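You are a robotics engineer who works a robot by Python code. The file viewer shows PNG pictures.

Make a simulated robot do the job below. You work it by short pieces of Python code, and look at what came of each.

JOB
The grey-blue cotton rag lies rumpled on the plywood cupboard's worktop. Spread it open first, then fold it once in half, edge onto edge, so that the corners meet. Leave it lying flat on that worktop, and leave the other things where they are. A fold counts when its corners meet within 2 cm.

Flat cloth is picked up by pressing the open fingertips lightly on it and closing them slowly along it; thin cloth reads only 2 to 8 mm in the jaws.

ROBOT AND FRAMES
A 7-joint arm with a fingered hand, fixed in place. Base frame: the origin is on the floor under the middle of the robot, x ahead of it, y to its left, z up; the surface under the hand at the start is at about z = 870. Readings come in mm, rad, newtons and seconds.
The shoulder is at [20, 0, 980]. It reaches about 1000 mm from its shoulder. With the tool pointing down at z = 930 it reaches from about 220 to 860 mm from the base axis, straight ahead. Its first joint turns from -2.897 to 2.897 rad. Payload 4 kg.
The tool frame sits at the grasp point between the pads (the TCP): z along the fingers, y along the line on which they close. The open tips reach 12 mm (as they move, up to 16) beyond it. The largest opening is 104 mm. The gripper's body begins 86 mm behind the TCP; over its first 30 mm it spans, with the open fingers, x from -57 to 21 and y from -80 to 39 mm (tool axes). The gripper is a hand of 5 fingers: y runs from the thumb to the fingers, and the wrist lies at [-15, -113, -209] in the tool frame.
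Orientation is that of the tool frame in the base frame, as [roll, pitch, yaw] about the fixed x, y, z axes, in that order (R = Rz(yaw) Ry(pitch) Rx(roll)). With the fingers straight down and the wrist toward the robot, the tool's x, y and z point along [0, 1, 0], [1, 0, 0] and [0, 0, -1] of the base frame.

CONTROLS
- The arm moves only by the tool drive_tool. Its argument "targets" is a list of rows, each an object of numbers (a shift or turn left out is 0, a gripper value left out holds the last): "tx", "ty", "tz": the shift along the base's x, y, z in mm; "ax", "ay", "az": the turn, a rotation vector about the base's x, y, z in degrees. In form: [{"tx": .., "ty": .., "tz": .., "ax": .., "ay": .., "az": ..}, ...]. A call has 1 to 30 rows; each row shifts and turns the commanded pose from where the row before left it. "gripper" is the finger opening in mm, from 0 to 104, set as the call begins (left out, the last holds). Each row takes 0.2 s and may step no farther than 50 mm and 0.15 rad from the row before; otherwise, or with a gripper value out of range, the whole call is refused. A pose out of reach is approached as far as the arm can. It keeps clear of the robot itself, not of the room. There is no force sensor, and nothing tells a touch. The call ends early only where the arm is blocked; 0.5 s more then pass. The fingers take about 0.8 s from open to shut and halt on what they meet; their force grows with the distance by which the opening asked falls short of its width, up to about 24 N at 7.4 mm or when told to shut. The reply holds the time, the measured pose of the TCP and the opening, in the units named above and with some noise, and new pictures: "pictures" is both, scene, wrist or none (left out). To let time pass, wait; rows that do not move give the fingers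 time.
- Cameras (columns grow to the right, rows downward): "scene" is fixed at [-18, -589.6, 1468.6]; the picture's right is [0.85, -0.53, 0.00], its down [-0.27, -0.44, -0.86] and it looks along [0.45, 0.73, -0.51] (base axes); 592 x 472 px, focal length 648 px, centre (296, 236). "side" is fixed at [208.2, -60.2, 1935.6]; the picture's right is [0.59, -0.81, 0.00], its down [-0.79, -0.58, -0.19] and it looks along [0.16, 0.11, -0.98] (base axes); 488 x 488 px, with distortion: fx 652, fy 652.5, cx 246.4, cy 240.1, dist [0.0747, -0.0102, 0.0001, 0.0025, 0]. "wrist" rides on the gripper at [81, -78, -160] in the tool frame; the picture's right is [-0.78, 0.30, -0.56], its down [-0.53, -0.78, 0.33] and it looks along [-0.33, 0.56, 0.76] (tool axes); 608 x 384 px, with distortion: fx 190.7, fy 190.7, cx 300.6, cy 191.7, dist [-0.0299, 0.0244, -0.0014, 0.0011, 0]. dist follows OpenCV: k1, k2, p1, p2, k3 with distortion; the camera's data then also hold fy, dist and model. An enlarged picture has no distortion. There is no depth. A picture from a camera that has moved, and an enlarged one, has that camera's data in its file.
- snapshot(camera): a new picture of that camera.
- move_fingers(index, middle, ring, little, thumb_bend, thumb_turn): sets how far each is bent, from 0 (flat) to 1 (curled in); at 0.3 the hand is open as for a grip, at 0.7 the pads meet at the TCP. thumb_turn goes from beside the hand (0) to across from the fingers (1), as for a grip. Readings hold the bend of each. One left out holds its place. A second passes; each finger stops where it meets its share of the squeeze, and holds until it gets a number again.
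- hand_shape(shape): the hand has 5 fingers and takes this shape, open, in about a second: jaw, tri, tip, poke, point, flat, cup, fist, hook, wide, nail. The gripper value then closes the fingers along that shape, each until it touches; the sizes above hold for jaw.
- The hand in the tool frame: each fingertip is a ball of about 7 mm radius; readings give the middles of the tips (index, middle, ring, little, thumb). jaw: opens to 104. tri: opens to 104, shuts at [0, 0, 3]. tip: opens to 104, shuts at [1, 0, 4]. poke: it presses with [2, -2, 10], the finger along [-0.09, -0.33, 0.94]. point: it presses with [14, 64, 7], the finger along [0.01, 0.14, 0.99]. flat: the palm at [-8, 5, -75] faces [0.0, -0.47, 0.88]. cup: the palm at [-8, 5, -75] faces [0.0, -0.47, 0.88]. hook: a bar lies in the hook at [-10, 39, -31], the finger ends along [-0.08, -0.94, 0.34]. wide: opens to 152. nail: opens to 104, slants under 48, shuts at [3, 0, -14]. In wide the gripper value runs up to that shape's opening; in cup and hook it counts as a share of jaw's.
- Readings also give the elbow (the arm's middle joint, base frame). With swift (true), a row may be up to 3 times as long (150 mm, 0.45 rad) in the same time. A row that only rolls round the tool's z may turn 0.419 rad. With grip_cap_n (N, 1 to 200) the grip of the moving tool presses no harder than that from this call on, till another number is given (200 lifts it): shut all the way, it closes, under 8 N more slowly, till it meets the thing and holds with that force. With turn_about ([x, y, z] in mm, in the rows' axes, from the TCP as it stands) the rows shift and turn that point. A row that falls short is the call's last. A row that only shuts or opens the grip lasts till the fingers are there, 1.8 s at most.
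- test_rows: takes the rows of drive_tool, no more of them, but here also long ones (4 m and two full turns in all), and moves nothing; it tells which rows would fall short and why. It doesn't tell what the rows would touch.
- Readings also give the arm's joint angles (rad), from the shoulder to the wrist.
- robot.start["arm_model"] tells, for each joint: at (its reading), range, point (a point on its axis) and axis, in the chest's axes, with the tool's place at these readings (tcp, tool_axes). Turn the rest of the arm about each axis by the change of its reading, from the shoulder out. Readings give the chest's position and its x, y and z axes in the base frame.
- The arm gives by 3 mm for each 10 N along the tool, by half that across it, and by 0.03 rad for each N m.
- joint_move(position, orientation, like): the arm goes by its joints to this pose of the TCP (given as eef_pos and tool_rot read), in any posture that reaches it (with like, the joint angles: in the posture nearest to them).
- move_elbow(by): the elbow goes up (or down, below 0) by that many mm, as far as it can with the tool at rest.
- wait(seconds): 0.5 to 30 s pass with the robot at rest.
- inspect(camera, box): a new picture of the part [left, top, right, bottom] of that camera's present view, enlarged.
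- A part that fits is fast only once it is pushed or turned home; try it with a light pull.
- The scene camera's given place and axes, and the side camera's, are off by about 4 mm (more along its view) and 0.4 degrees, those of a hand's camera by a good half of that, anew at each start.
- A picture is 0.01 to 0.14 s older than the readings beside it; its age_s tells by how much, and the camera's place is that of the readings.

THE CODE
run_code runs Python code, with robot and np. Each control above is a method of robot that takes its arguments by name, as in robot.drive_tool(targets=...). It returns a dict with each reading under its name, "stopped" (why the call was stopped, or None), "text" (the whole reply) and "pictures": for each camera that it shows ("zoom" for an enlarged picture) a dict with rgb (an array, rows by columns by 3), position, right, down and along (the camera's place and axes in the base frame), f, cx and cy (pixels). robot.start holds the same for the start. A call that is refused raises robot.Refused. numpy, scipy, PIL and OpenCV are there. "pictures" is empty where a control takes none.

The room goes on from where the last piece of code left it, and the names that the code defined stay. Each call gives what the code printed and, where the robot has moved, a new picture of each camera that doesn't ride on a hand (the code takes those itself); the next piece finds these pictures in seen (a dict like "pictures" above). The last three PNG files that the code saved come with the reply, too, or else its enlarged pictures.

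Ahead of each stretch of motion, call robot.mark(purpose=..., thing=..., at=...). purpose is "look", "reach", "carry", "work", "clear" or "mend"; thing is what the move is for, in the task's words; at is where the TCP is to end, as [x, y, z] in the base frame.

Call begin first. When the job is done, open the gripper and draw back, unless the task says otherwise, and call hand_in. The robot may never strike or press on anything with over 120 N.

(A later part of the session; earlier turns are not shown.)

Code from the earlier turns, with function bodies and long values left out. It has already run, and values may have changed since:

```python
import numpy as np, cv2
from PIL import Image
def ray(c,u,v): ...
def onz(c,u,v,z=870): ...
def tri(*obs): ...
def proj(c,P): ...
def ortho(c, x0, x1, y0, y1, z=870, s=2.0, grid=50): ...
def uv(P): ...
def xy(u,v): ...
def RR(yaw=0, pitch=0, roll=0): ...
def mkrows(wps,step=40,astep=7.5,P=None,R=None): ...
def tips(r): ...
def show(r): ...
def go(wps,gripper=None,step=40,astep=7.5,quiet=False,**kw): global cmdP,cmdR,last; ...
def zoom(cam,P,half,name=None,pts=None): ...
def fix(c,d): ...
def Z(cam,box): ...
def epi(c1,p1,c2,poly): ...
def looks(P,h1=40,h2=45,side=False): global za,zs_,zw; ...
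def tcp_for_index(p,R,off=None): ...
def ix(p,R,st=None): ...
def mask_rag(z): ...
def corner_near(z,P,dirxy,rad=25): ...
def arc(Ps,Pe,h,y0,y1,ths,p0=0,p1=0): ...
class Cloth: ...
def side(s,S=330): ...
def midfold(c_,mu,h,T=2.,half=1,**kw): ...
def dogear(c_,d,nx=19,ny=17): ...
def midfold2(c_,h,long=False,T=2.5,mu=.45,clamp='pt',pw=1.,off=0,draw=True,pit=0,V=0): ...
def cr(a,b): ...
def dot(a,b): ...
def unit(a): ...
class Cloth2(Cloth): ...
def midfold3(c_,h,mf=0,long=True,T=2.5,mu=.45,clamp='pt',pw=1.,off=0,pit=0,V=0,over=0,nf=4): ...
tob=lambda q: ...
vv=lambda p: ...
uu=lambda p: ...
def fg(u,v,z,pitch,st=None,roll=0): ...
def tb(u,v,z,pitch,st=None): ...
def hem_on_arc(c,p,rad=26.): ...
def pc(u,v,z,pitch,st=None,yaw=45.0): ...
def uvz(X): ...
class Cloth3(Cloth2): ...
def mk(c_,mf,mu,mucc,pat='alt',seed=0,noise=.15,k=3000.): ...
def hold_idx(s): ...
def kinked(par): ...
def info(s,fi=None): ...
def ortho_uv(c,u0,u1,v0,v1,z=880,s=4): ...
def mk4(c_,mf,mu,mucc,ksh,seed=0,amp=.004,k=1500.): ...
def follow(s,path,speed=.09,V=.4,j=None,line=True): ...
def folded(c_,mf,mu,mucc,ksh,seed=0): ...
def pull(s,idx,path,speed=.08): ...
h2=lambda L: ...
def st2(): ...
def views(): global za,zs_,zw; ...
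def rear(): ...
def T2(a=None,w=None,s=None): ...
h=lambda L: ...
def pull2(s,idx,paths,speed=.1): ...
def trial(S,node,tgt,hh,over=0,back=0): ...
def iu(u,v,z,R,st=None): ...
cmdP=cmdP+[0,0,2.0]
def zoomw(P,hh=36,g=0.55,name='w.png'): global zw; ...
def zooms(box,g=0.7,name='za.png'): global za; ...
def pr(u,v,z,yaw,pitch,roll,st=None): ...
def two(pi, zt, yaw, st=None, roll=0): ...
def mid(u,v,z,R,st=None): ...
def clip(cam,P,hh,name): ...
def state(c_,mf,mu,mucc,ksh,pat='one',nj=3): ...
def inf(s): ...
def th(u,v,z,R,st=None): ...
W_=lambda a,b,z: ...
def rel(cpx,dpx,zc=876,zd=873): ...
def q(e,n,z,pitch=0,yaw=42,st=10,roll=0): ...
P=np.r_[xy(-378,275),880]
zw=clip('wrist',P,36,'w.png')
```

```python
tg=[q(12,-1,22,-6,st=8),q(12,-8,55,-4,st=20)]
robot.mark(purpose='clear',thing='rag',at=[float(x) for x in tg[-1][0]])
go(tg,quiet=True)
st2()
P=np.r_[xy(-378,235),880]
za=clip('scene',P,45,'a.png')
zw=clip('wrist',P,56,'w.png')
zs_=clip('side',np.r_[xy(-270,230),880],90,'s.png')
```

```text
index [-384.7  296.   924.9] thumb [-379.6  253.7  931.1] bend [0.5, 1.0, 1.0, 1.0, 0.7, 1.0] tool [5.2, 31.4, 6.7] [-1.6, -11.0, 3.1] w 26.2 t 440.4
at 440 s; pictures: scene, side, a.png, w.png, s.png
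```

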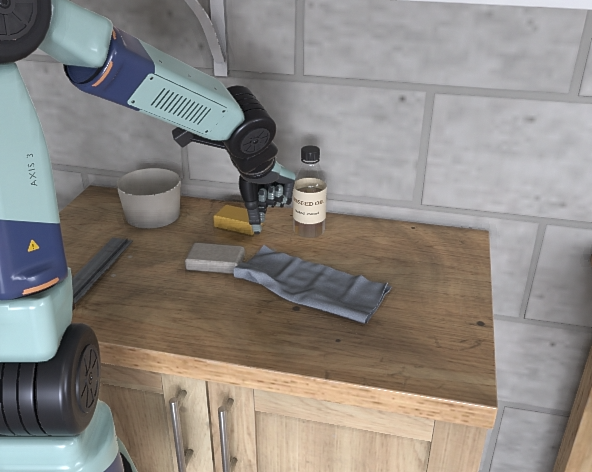

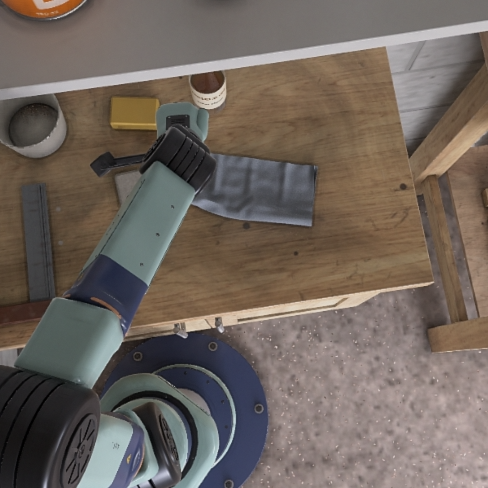

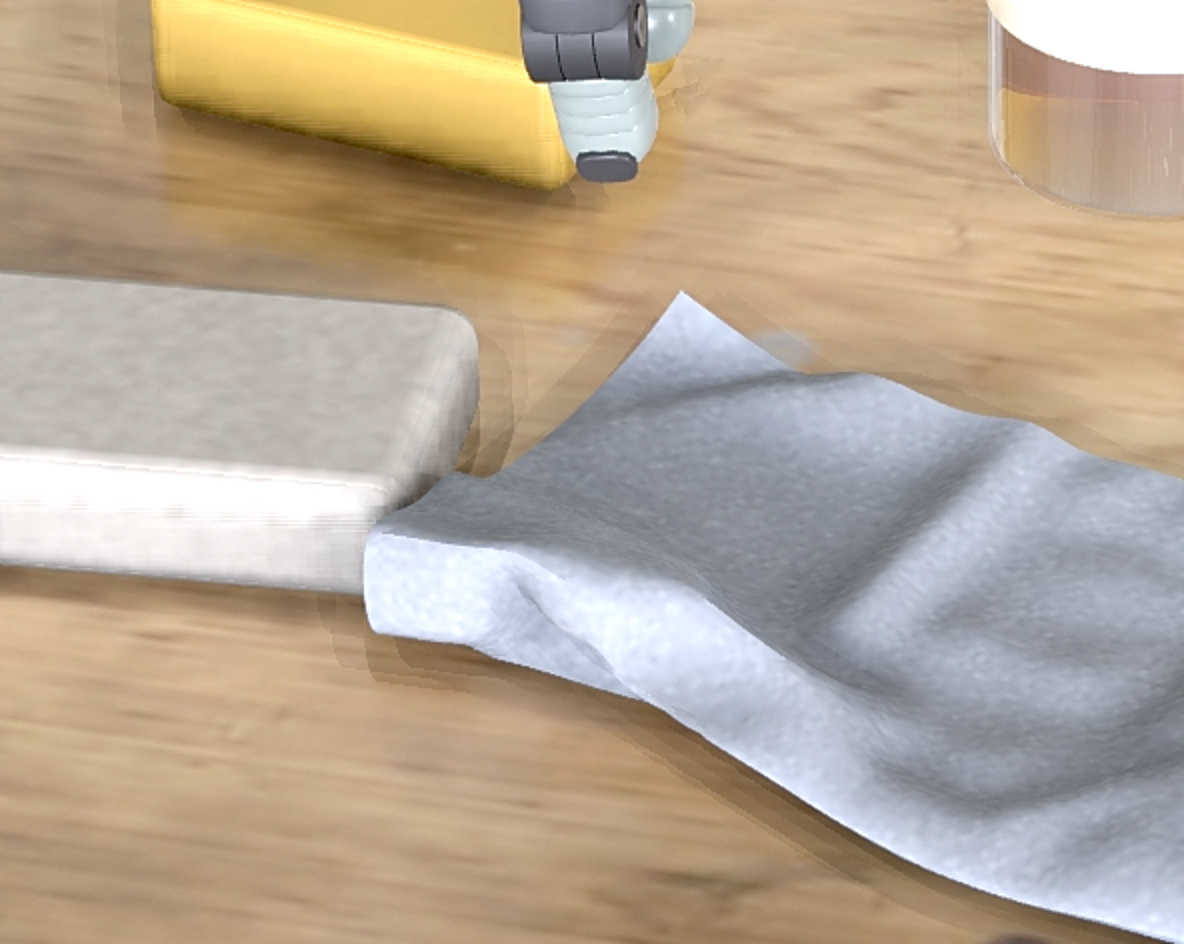

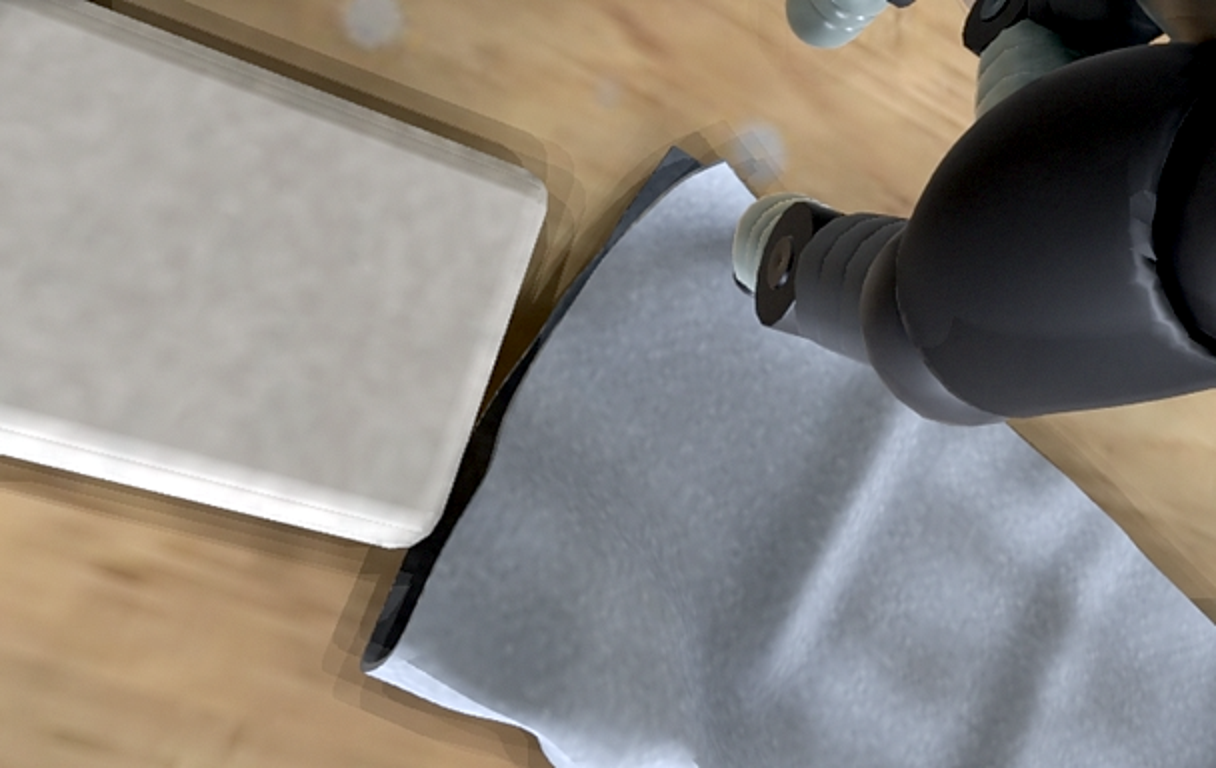

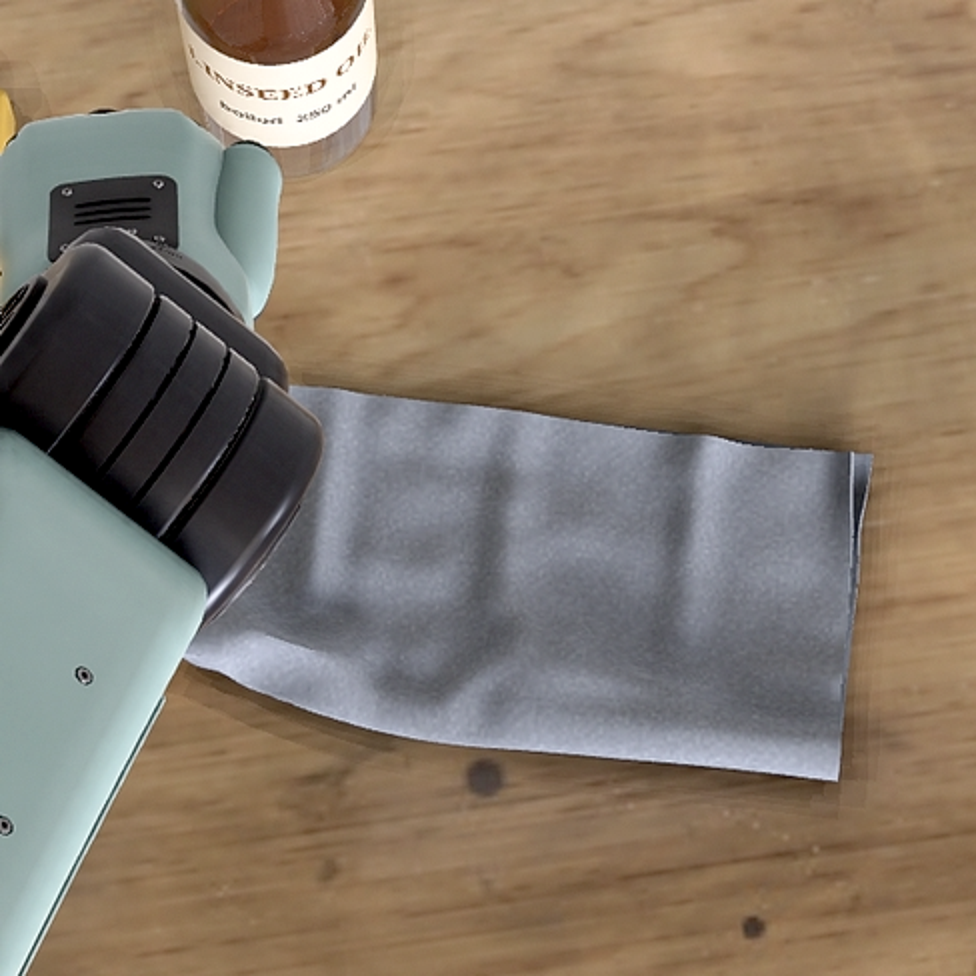

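```python
print('C',T2((682,291),(724,163)))
for z in (871,873,875): print('D',z,uvz(onz(zw,673/2,147/2,z)))
print('roll top',T2((381,533),(398,652)))
print('roll top2',T2((455,472),(490,470)))
print('roll bot',T2((377,632),(368,665)))
print('bump',T2((700,590),(690,752)))
za0,zw0,zs0=za,zw,zs_
P=np.r_[xy(-150,225),880]
za=clip('scene',P,39,'a.png')
zs_=clip('side',P,41,'s.png')
```

```text
C (array([-376.5,  276.8,  889. ]), [1.1, 1.1])
D 871 (-381.3, 280.5, 871.0)
D 873 (-382.0, 279.8, 873.0)
D 875 (-382.7, 279.1, 875.0)
roll top (array([-398.3,  189.7,  894.9]), [0.6, 0.6])
roll top2 (array([-395.1,  215.5,  890.2]), [0.6, 0.6])
roll bot (array([-397.7,  185.8,  879.7]), [0.1, 0.1])
bump (array([-348. ,  189.6,  892.4]), [0.9, 0.9])
at 440 s; pictures: a.png, s.png
```

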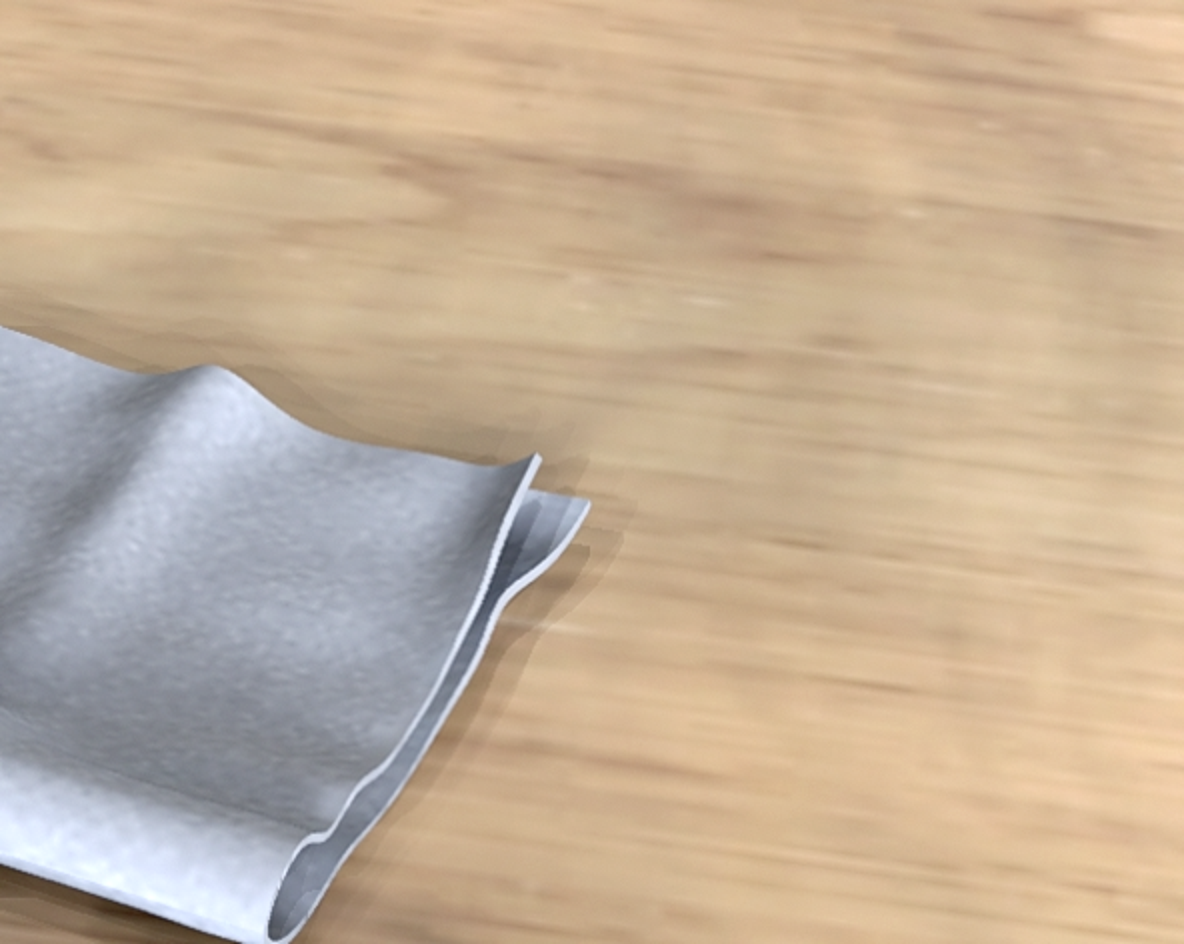

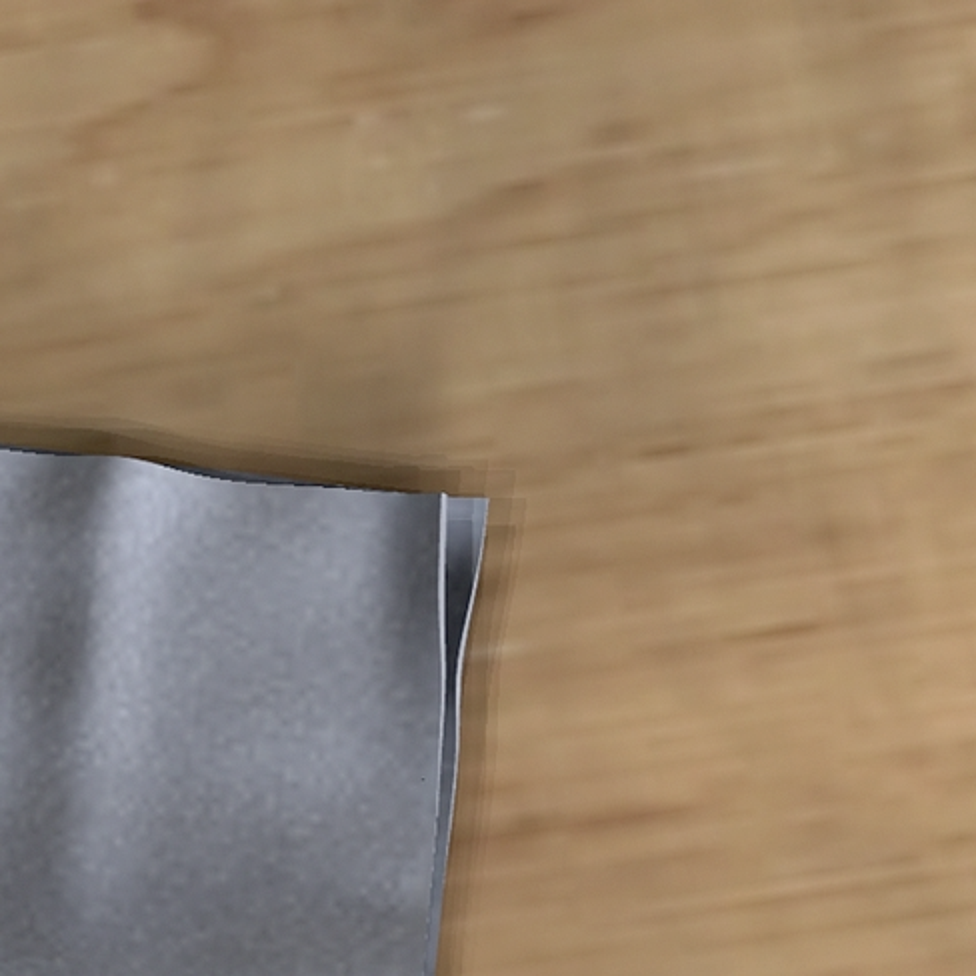

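```python
B,_=T2((538,455),None,(443,494));A,_=T2((589,501),None,(487,499));print(B,A,np.linalg.norm(np.array(B)-A))
# scene ray of C
for z in (880,883,886,889,892): print('C scene',z,uvz(onz(za0,682/2,291/2,z)),' wrist',uvz(onz(zw0,724/2,163/2,z)))
P=np.r_[xy(-380,278),880]
zw=clip('wrist',P,32,'w.png')
za=clip('scene',P,39,'a.png')
print(uvz(zw['position']))
```

```text
[-157.7  223.9  883.7] [-150.6  224.1  877.4] 9.494208761134377
C scene 880 (-380.4, 292.2, 880.0)  wrist (-373.8, 279.3, 880.0)
C scene 883 (-378.9, 287.5, 883.0)  wrist (-375.0, 278.2, 883.0)
C scene 886 (-377.5, 282.8, 886.0)  wrist (-376.2, 277.1, 886.0)
C scene 889 (-376.0, 278.2, 889.0)  wrist (-377.5, 276.0, 889.0)
C scene 892 (-374.6, 273.5, 892.0)  wrist (-378.7, 275.0, 892.0)
(-462.2, 200.8, 1098.1)
at 440 s; pictures: w.png, a.png
```

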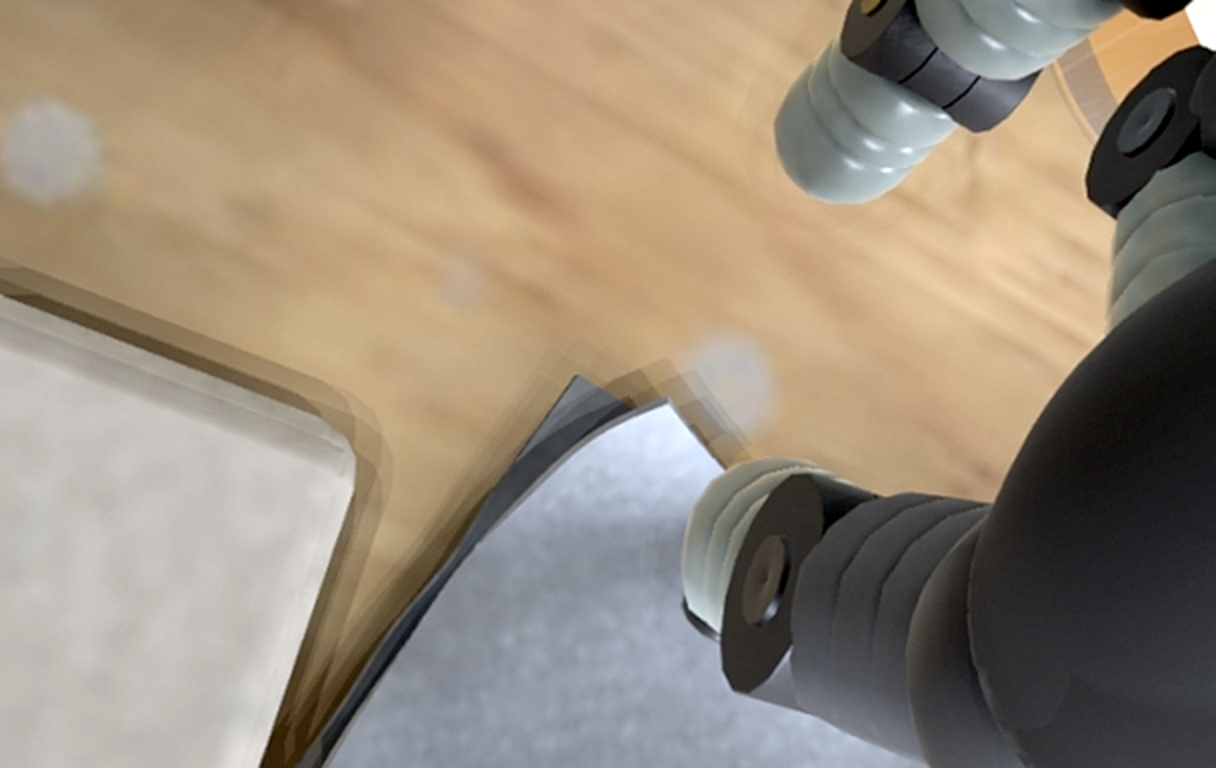

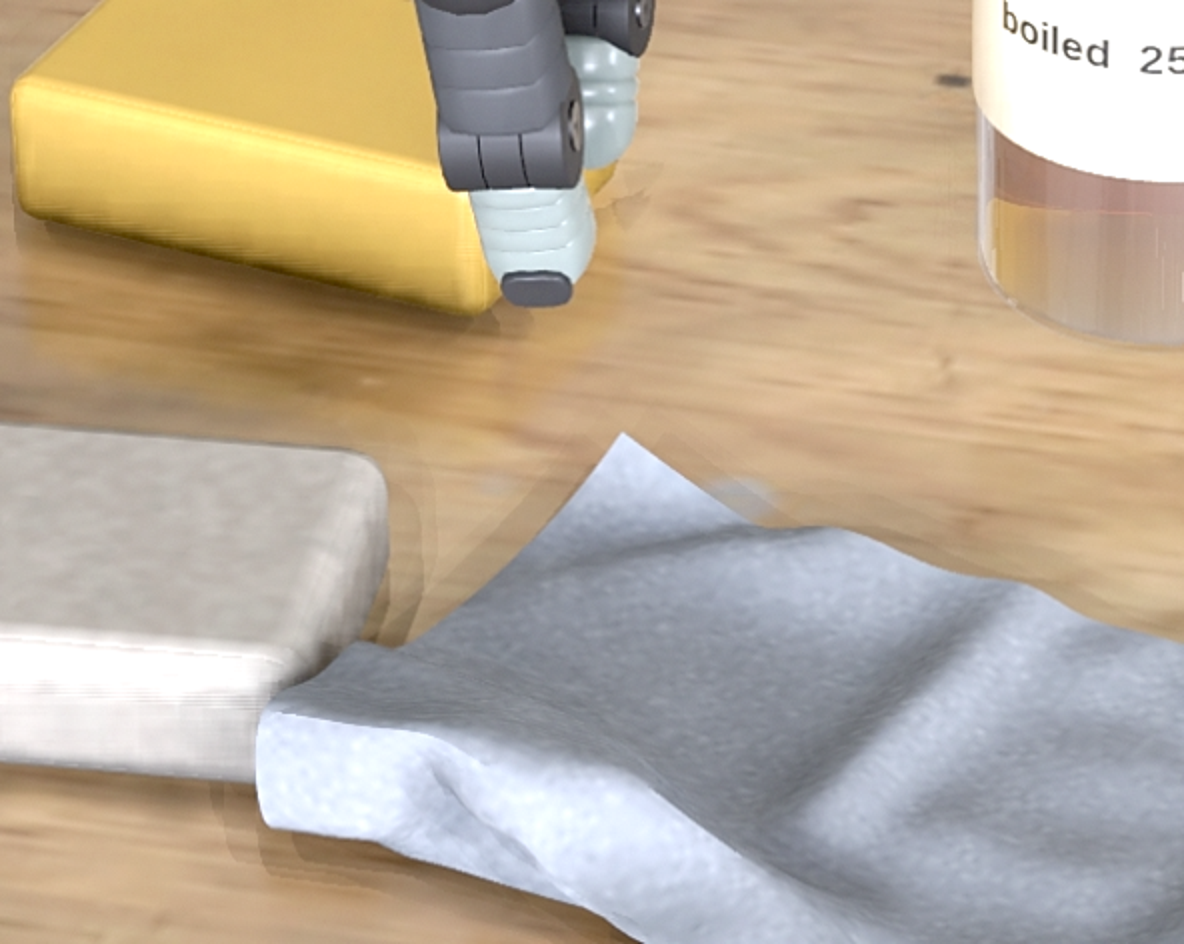

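```python
print('spot',T2((738,498),(727,385)));print('spot2',T2((497,485),(460,283)))
C,_=T2((623,432),(668,402));print('C',C)
for z in (871,873,875,877,879): 
    D=np.array(uvz(onz(zw,577/2,376/2,z)));print('D',D,np.linalg.norm(D-C))
```

```text
spot (array([-363.5,  288.5,  872.7]), [1.4, 1.4])
spot2 (array([-397.6,  283.3,  873.4]), [0.8, 0.8])
C [-376.6  277.2  889. ]
D [-381.2  280.7  871. ] 18.905290264896745
D [-381.9  279.9  873. ] 17.069856472741634
D [-382.7  279.2  875. ] 15.401623291069015
D [-383.4  278.5  877. ] 13.853880322855376
D [-384.1  277.8  879. ] 12.514391715141413
at 440 s; pictures: none, as the robot has not moved
```

```python
acc=[]
w=robot.snapshot(camera='wrist')['pictures']['wrist'];c=proj(w,np.r_[xy(-380,280),878]);hh=32;hw=hh*608/384
box=[int(c[0]-hw),int(c[1]-hh),int(c[0]+hw),int(c[1]+hh)]
for i in range(6): acc.append(robot.inspect(camera='wrist',box=box)['pictures']['zoom']['rgb'].astype(float))
a=np.mean(acc,0)[130:250,240:400]
a=np.clip((a-a.min())/(a.max()-a.min()),0,1)*255
Image.fromarray(a.astype(np.uint8)).resize((1280,960),Image.BICUBIC).save('w.png')
zw2=clip('wrist',np.r_[xy(-390,205),882],32,'w2.png')
```

```text
at 440 s; pictures: w.png, w2.png
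```

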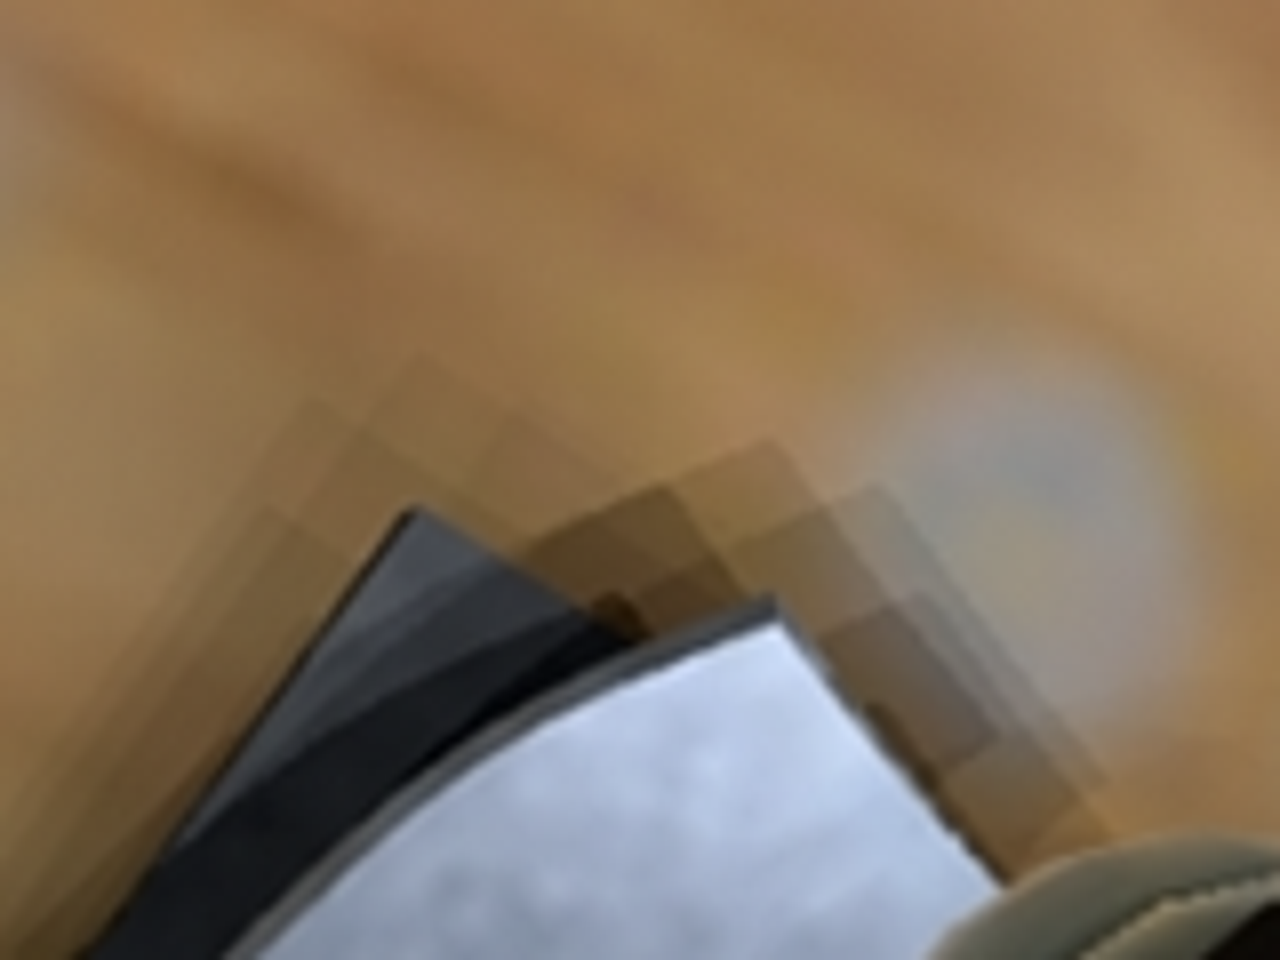

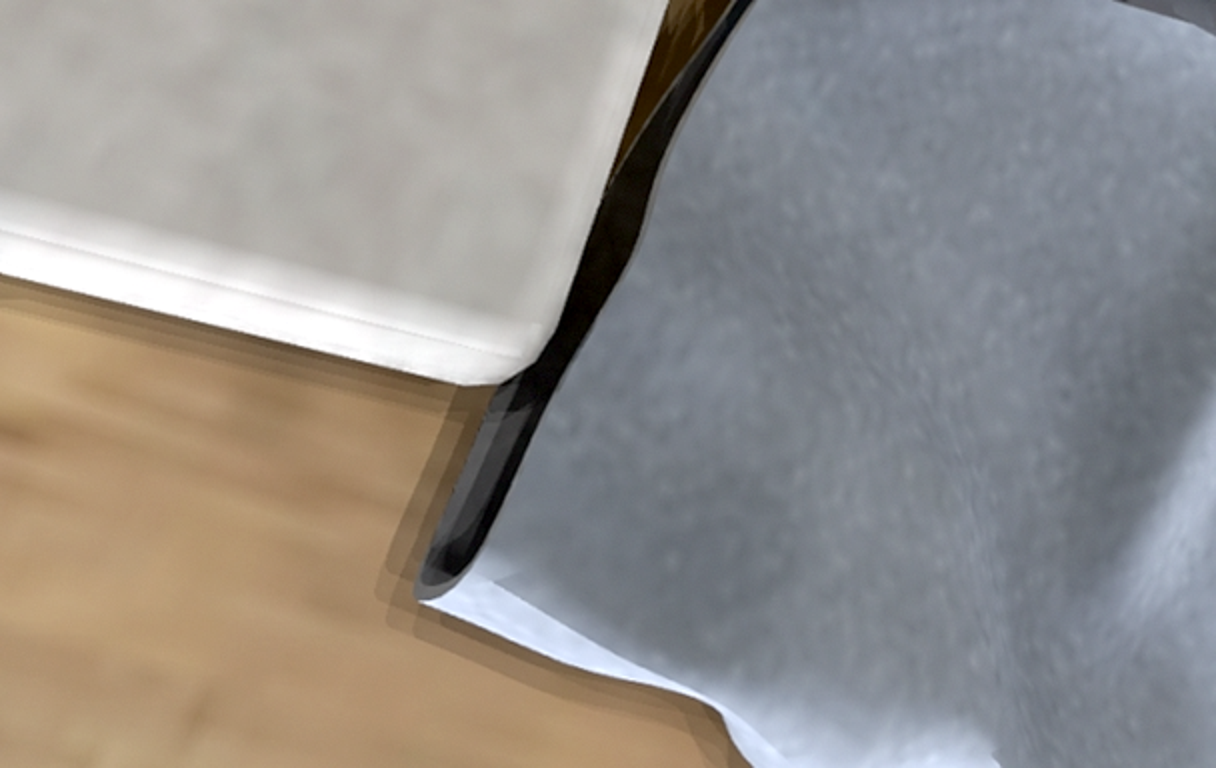

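```python
P=np.r_[xy(-180,150),880]
za=clip('scene',P,39,'a.png')
zs_=clip('side',P,41,'s.png')
zall=clip('scene',np.r_[xy(-275,200),880],72,'b.png')
```

```text
at 440 s; pictures: a.png, s.png, b.png
```

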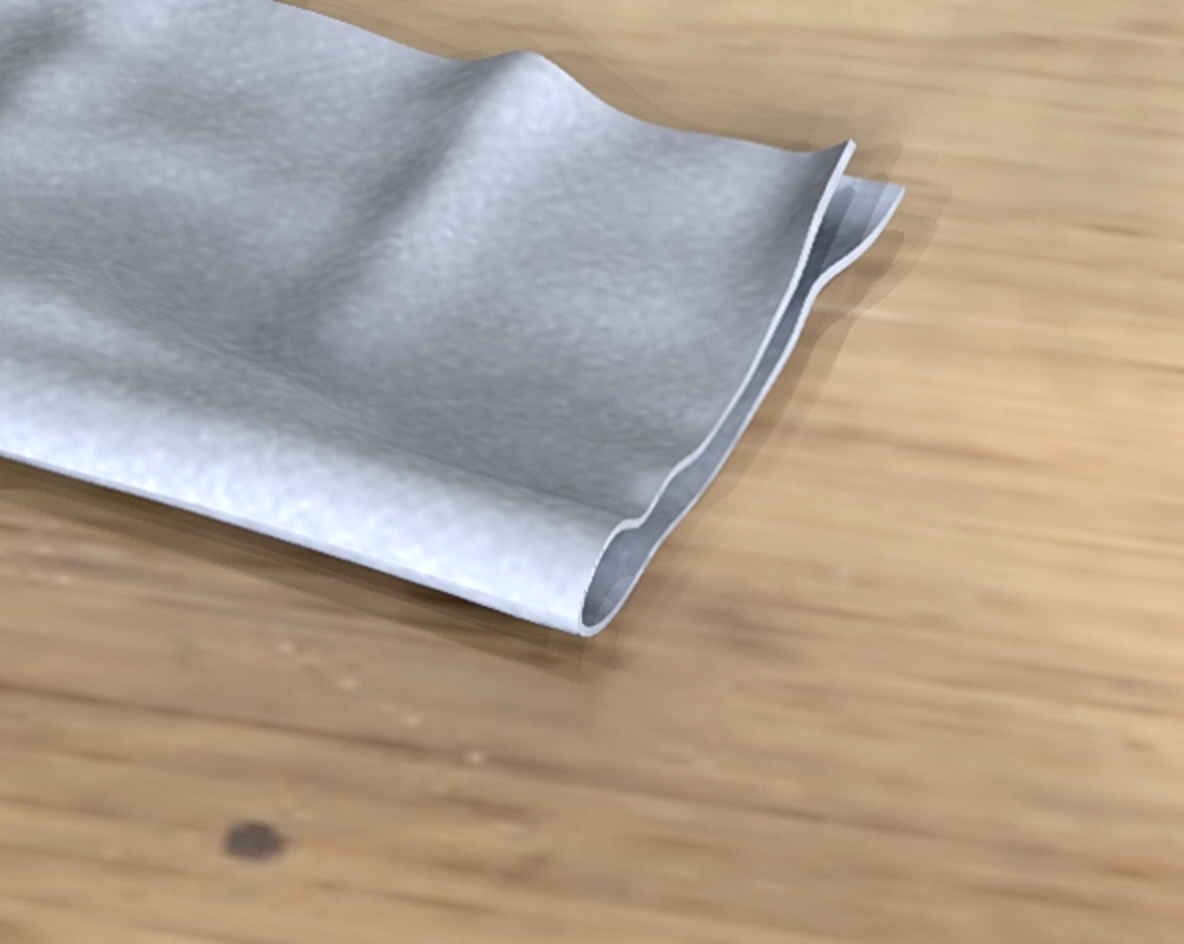

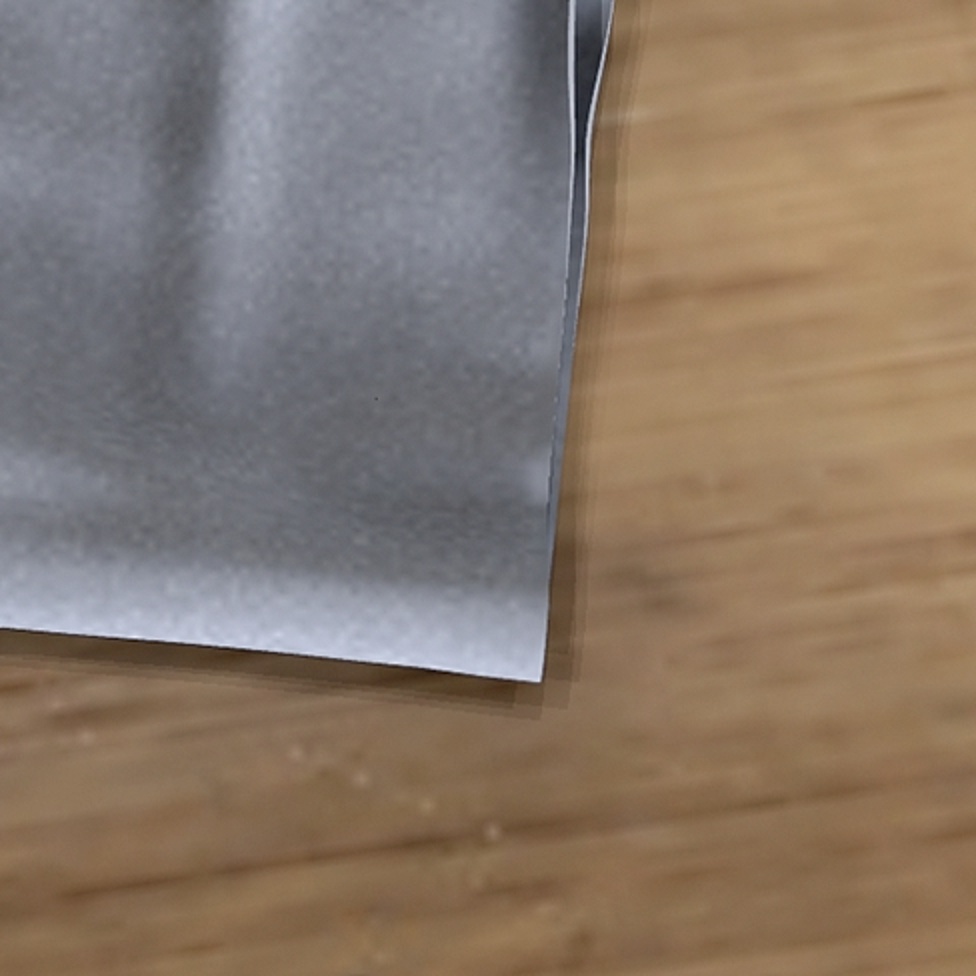

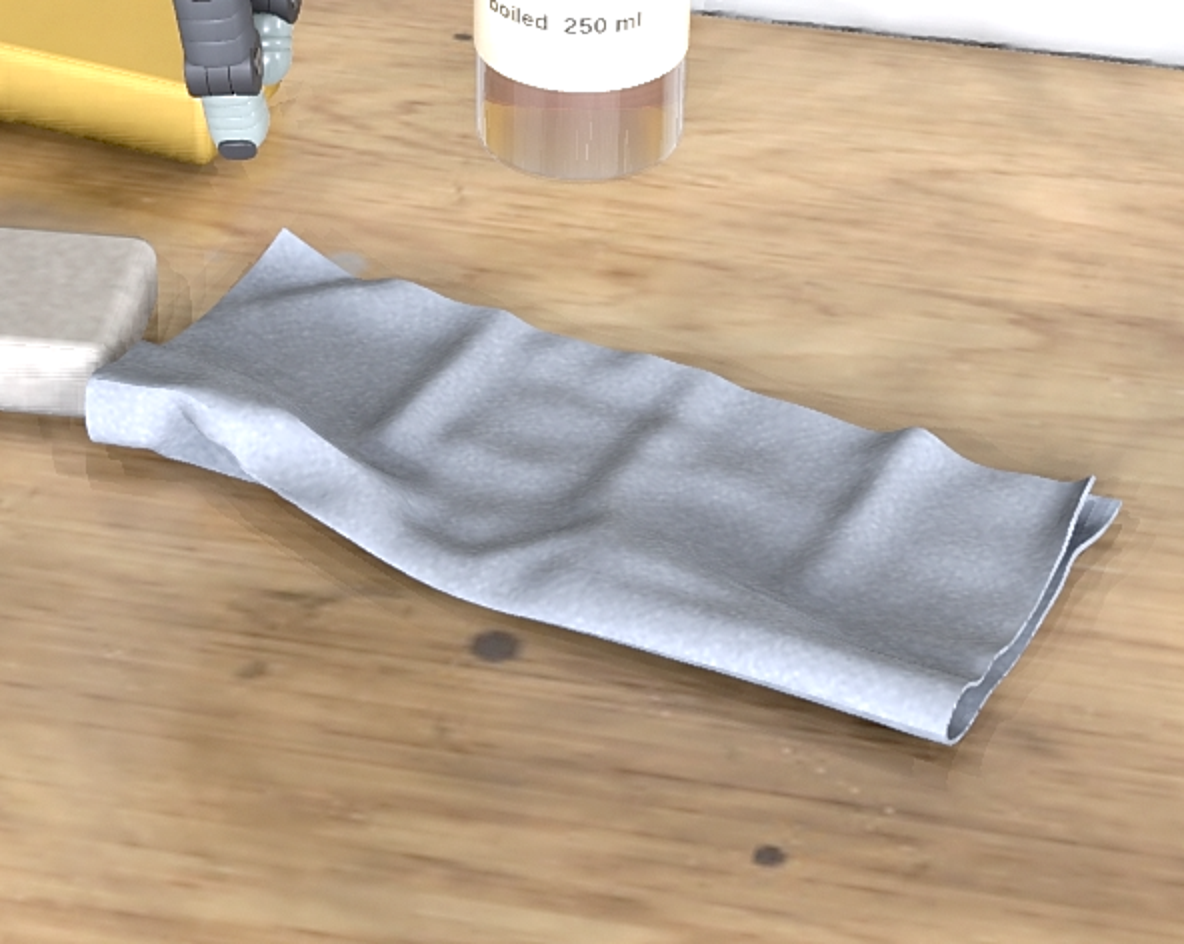

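```python
tg=[pr(-372,190,975,43,-2,0,35),pr(-340,-10,1040,45,0,0,35)]
rows,_,_=mkrows(tg,40,7.5)
print(robot.test_rows(targets=rows)['text'][:300])
robot.mark(purpose='clear',thing='rag',at=[float(x) for x in tg[-1][0]])
go(tg,gripper=104)
P=np.r_[xy(-378,250),880]
za=clip('scene',P,39,'a.png')
zs_=clip('side',P,41,'s.png')
zall=clip('side',np.r_[xy(-290,215),880],100,'b.png')
```

```text
every row is in reach
fingertips at the last pose, as now bent (base frame): [[275.0, 38.0, 1039.0], [261.0, 4.0, 1104.0], [272.0, -9.0, 1110.0], [280.0, -18.0, 1116.0], [251.0, 4.0, 1042.0]]
t 444.9 pos [257.6, 11.8, 1045.0] cmd [ 256.2   12.  1044.3] w 91.8 stopped None
 tips [[298.9, 52.9, 1044.4], [259.5, 3.0, 1091.2], [269.7, -10.6, 1100.3], [276.3, -18.8, 1107.2], [216.8, -29.7, 1042.6]]
 q [-1.62, 0.737, -2.566, 2.244, -2.133, -1.733, 1.316] elbow [6.2, 253.5, 1263.2] bend [0.31, 0.93, 0.95, 0.96, 0.33, 0.97]
at 447 s; pictures: scene, side, a.png, s.png, b.png
```

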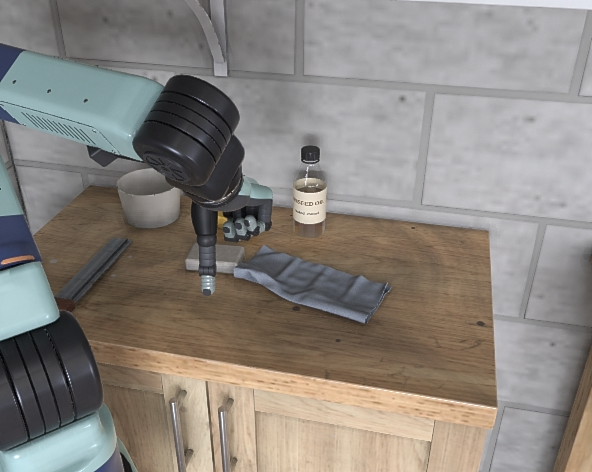

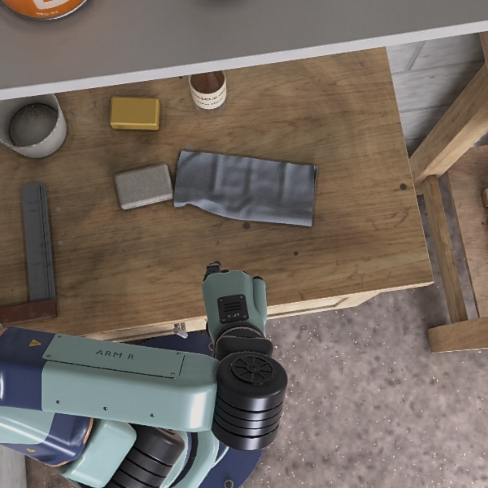

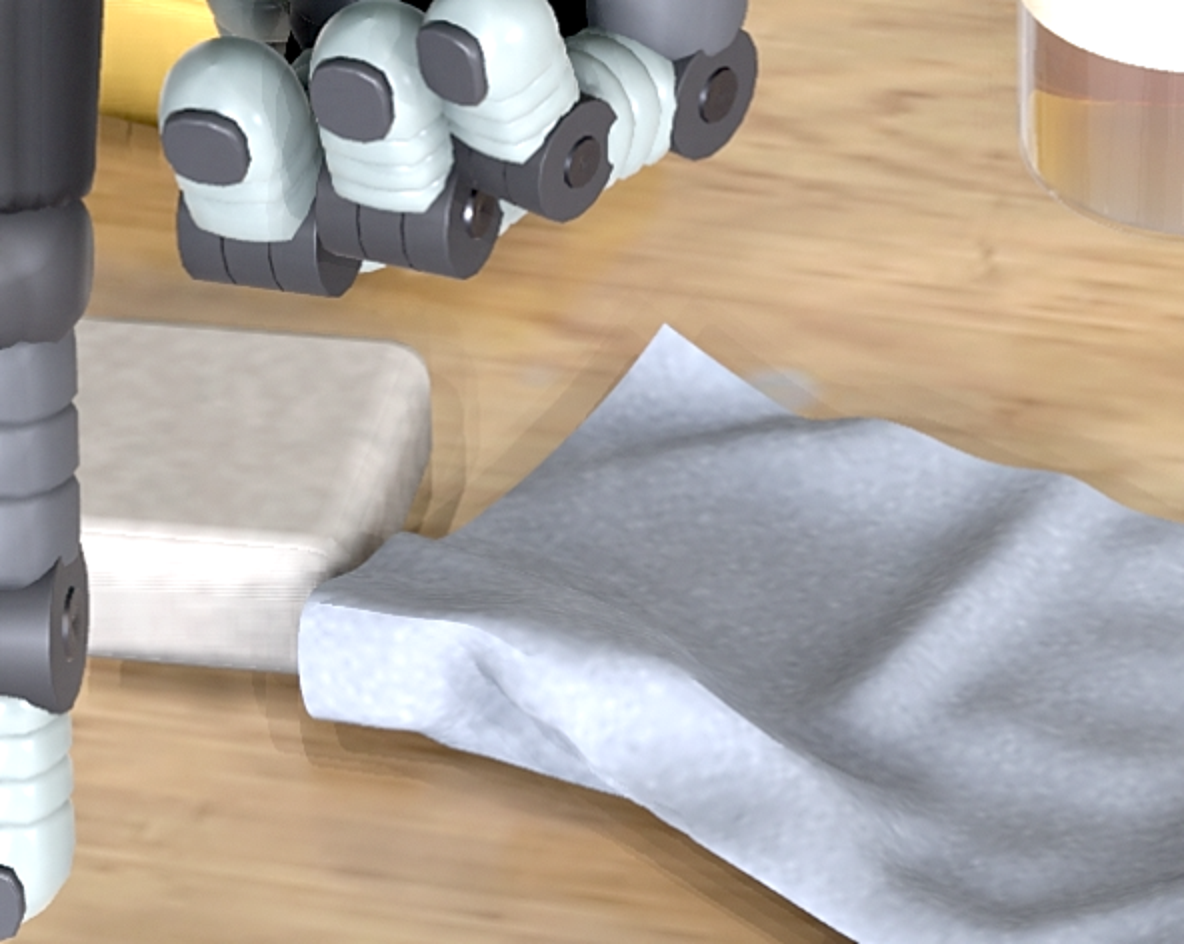

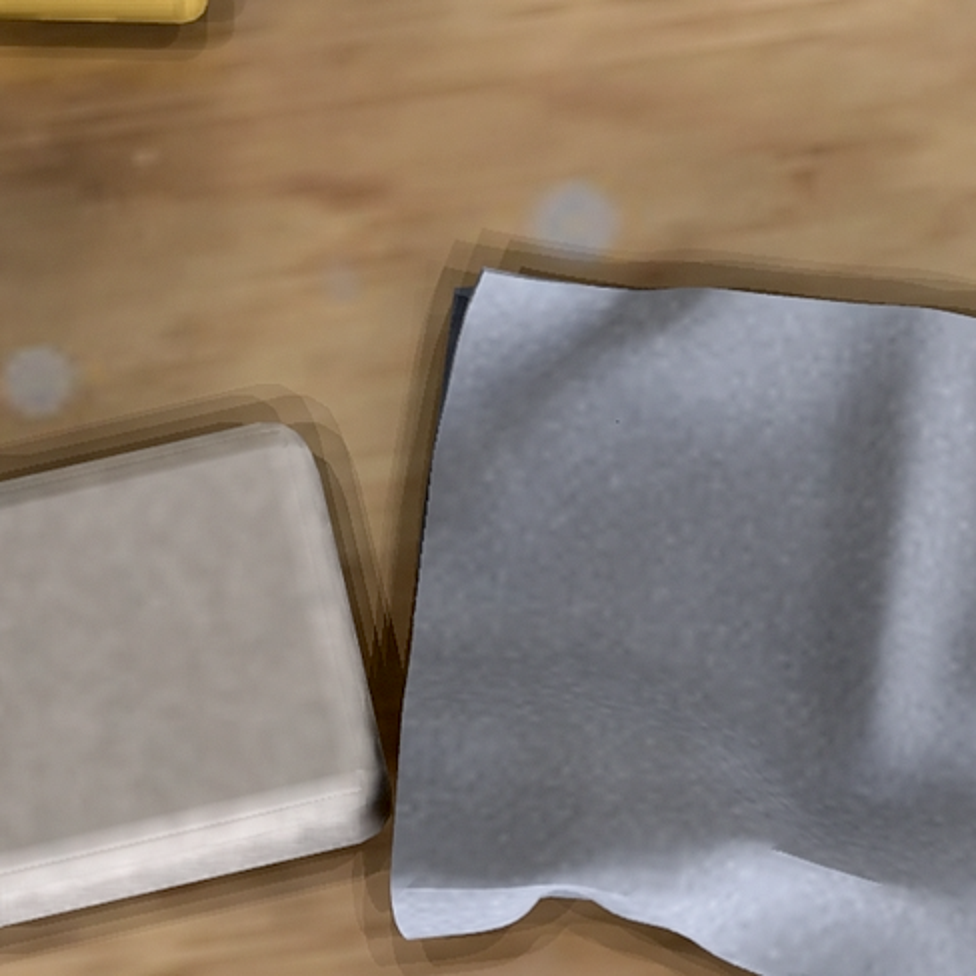

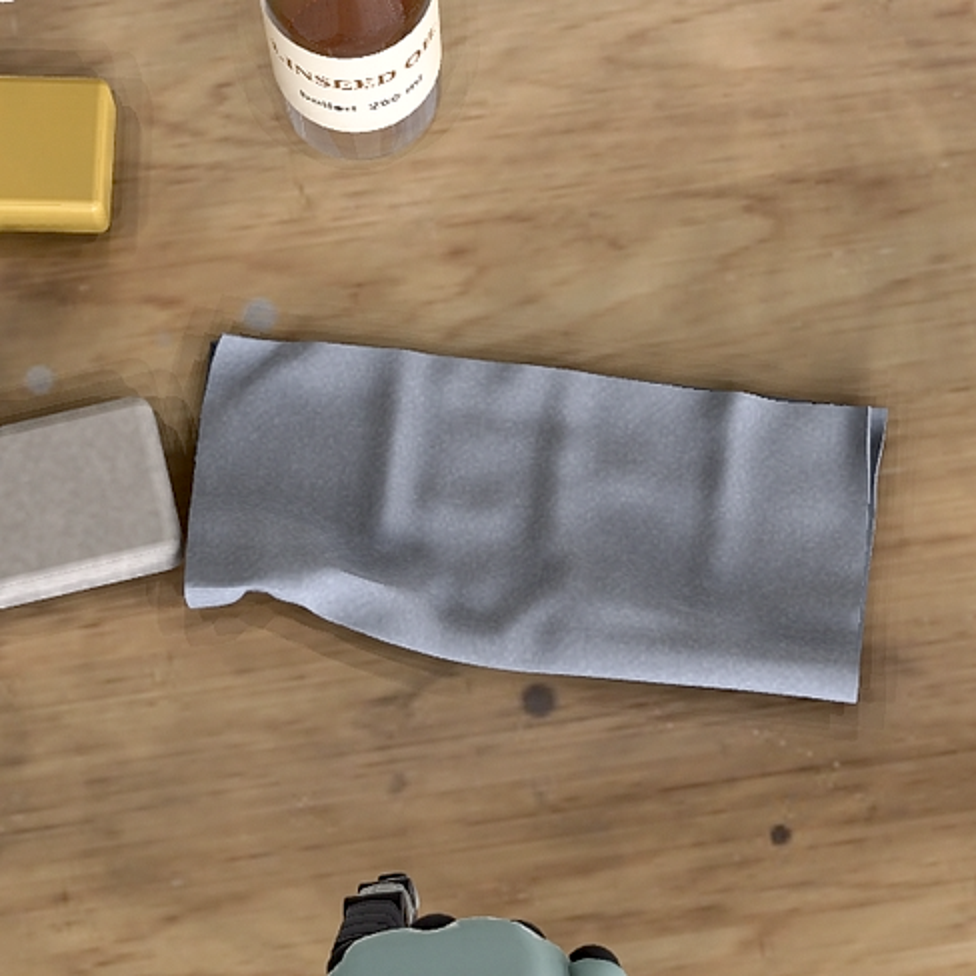

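```python
print('spot',T2((782,388),None,(577,220)),'spot2',T2((540,375),None,(340,283)))
C,_=T2((666,323),None,(484,268));print('C',C)
for z in (871,873,875): 
    D=np.array(uvz(onz(zs_,456/2,290/2,z)));print('D',D,np.linalg.norm(D-C))
print('roll top',T2((321,602),None,(408,886)),'bump',T2((690,678),None,(775,849)))
s0=robot.start['pictures']['side']['rgb'];s1=robot.snapshot(camera='side')['pictures']['side']['rgb']
Image.fromarray(np.hstack([s0,s1]).astype(np.uint8)).resize((1464,732),Image.BICUBIC).save('cmp.png')
zwf=clip('wrist',np.r_[xy(-290,215),880],70,'w.png')
```

```text
spot (array([-361.7,  291.3,  872.6]), [1.2, 1.2]) spot2 (array([-396.6,  287. ,  872.2]), [1.3, 1.3])
C [-375.2  280.6  888. ]
D [-379.2  284.4  871. ] 17.8728844901991
D [-379.   283.7  873. ] 15.781318069160125
D [-378.9  283.   875. ] 13.727709204379288
roll top (array([-396.3,  190.9,  895. ]), [1.3, 1.3]) bump (array([-345.5,  189.7,  892. ]), [1.2, 1.2])
at 450 s; pictures: cmp.png, w.png
```

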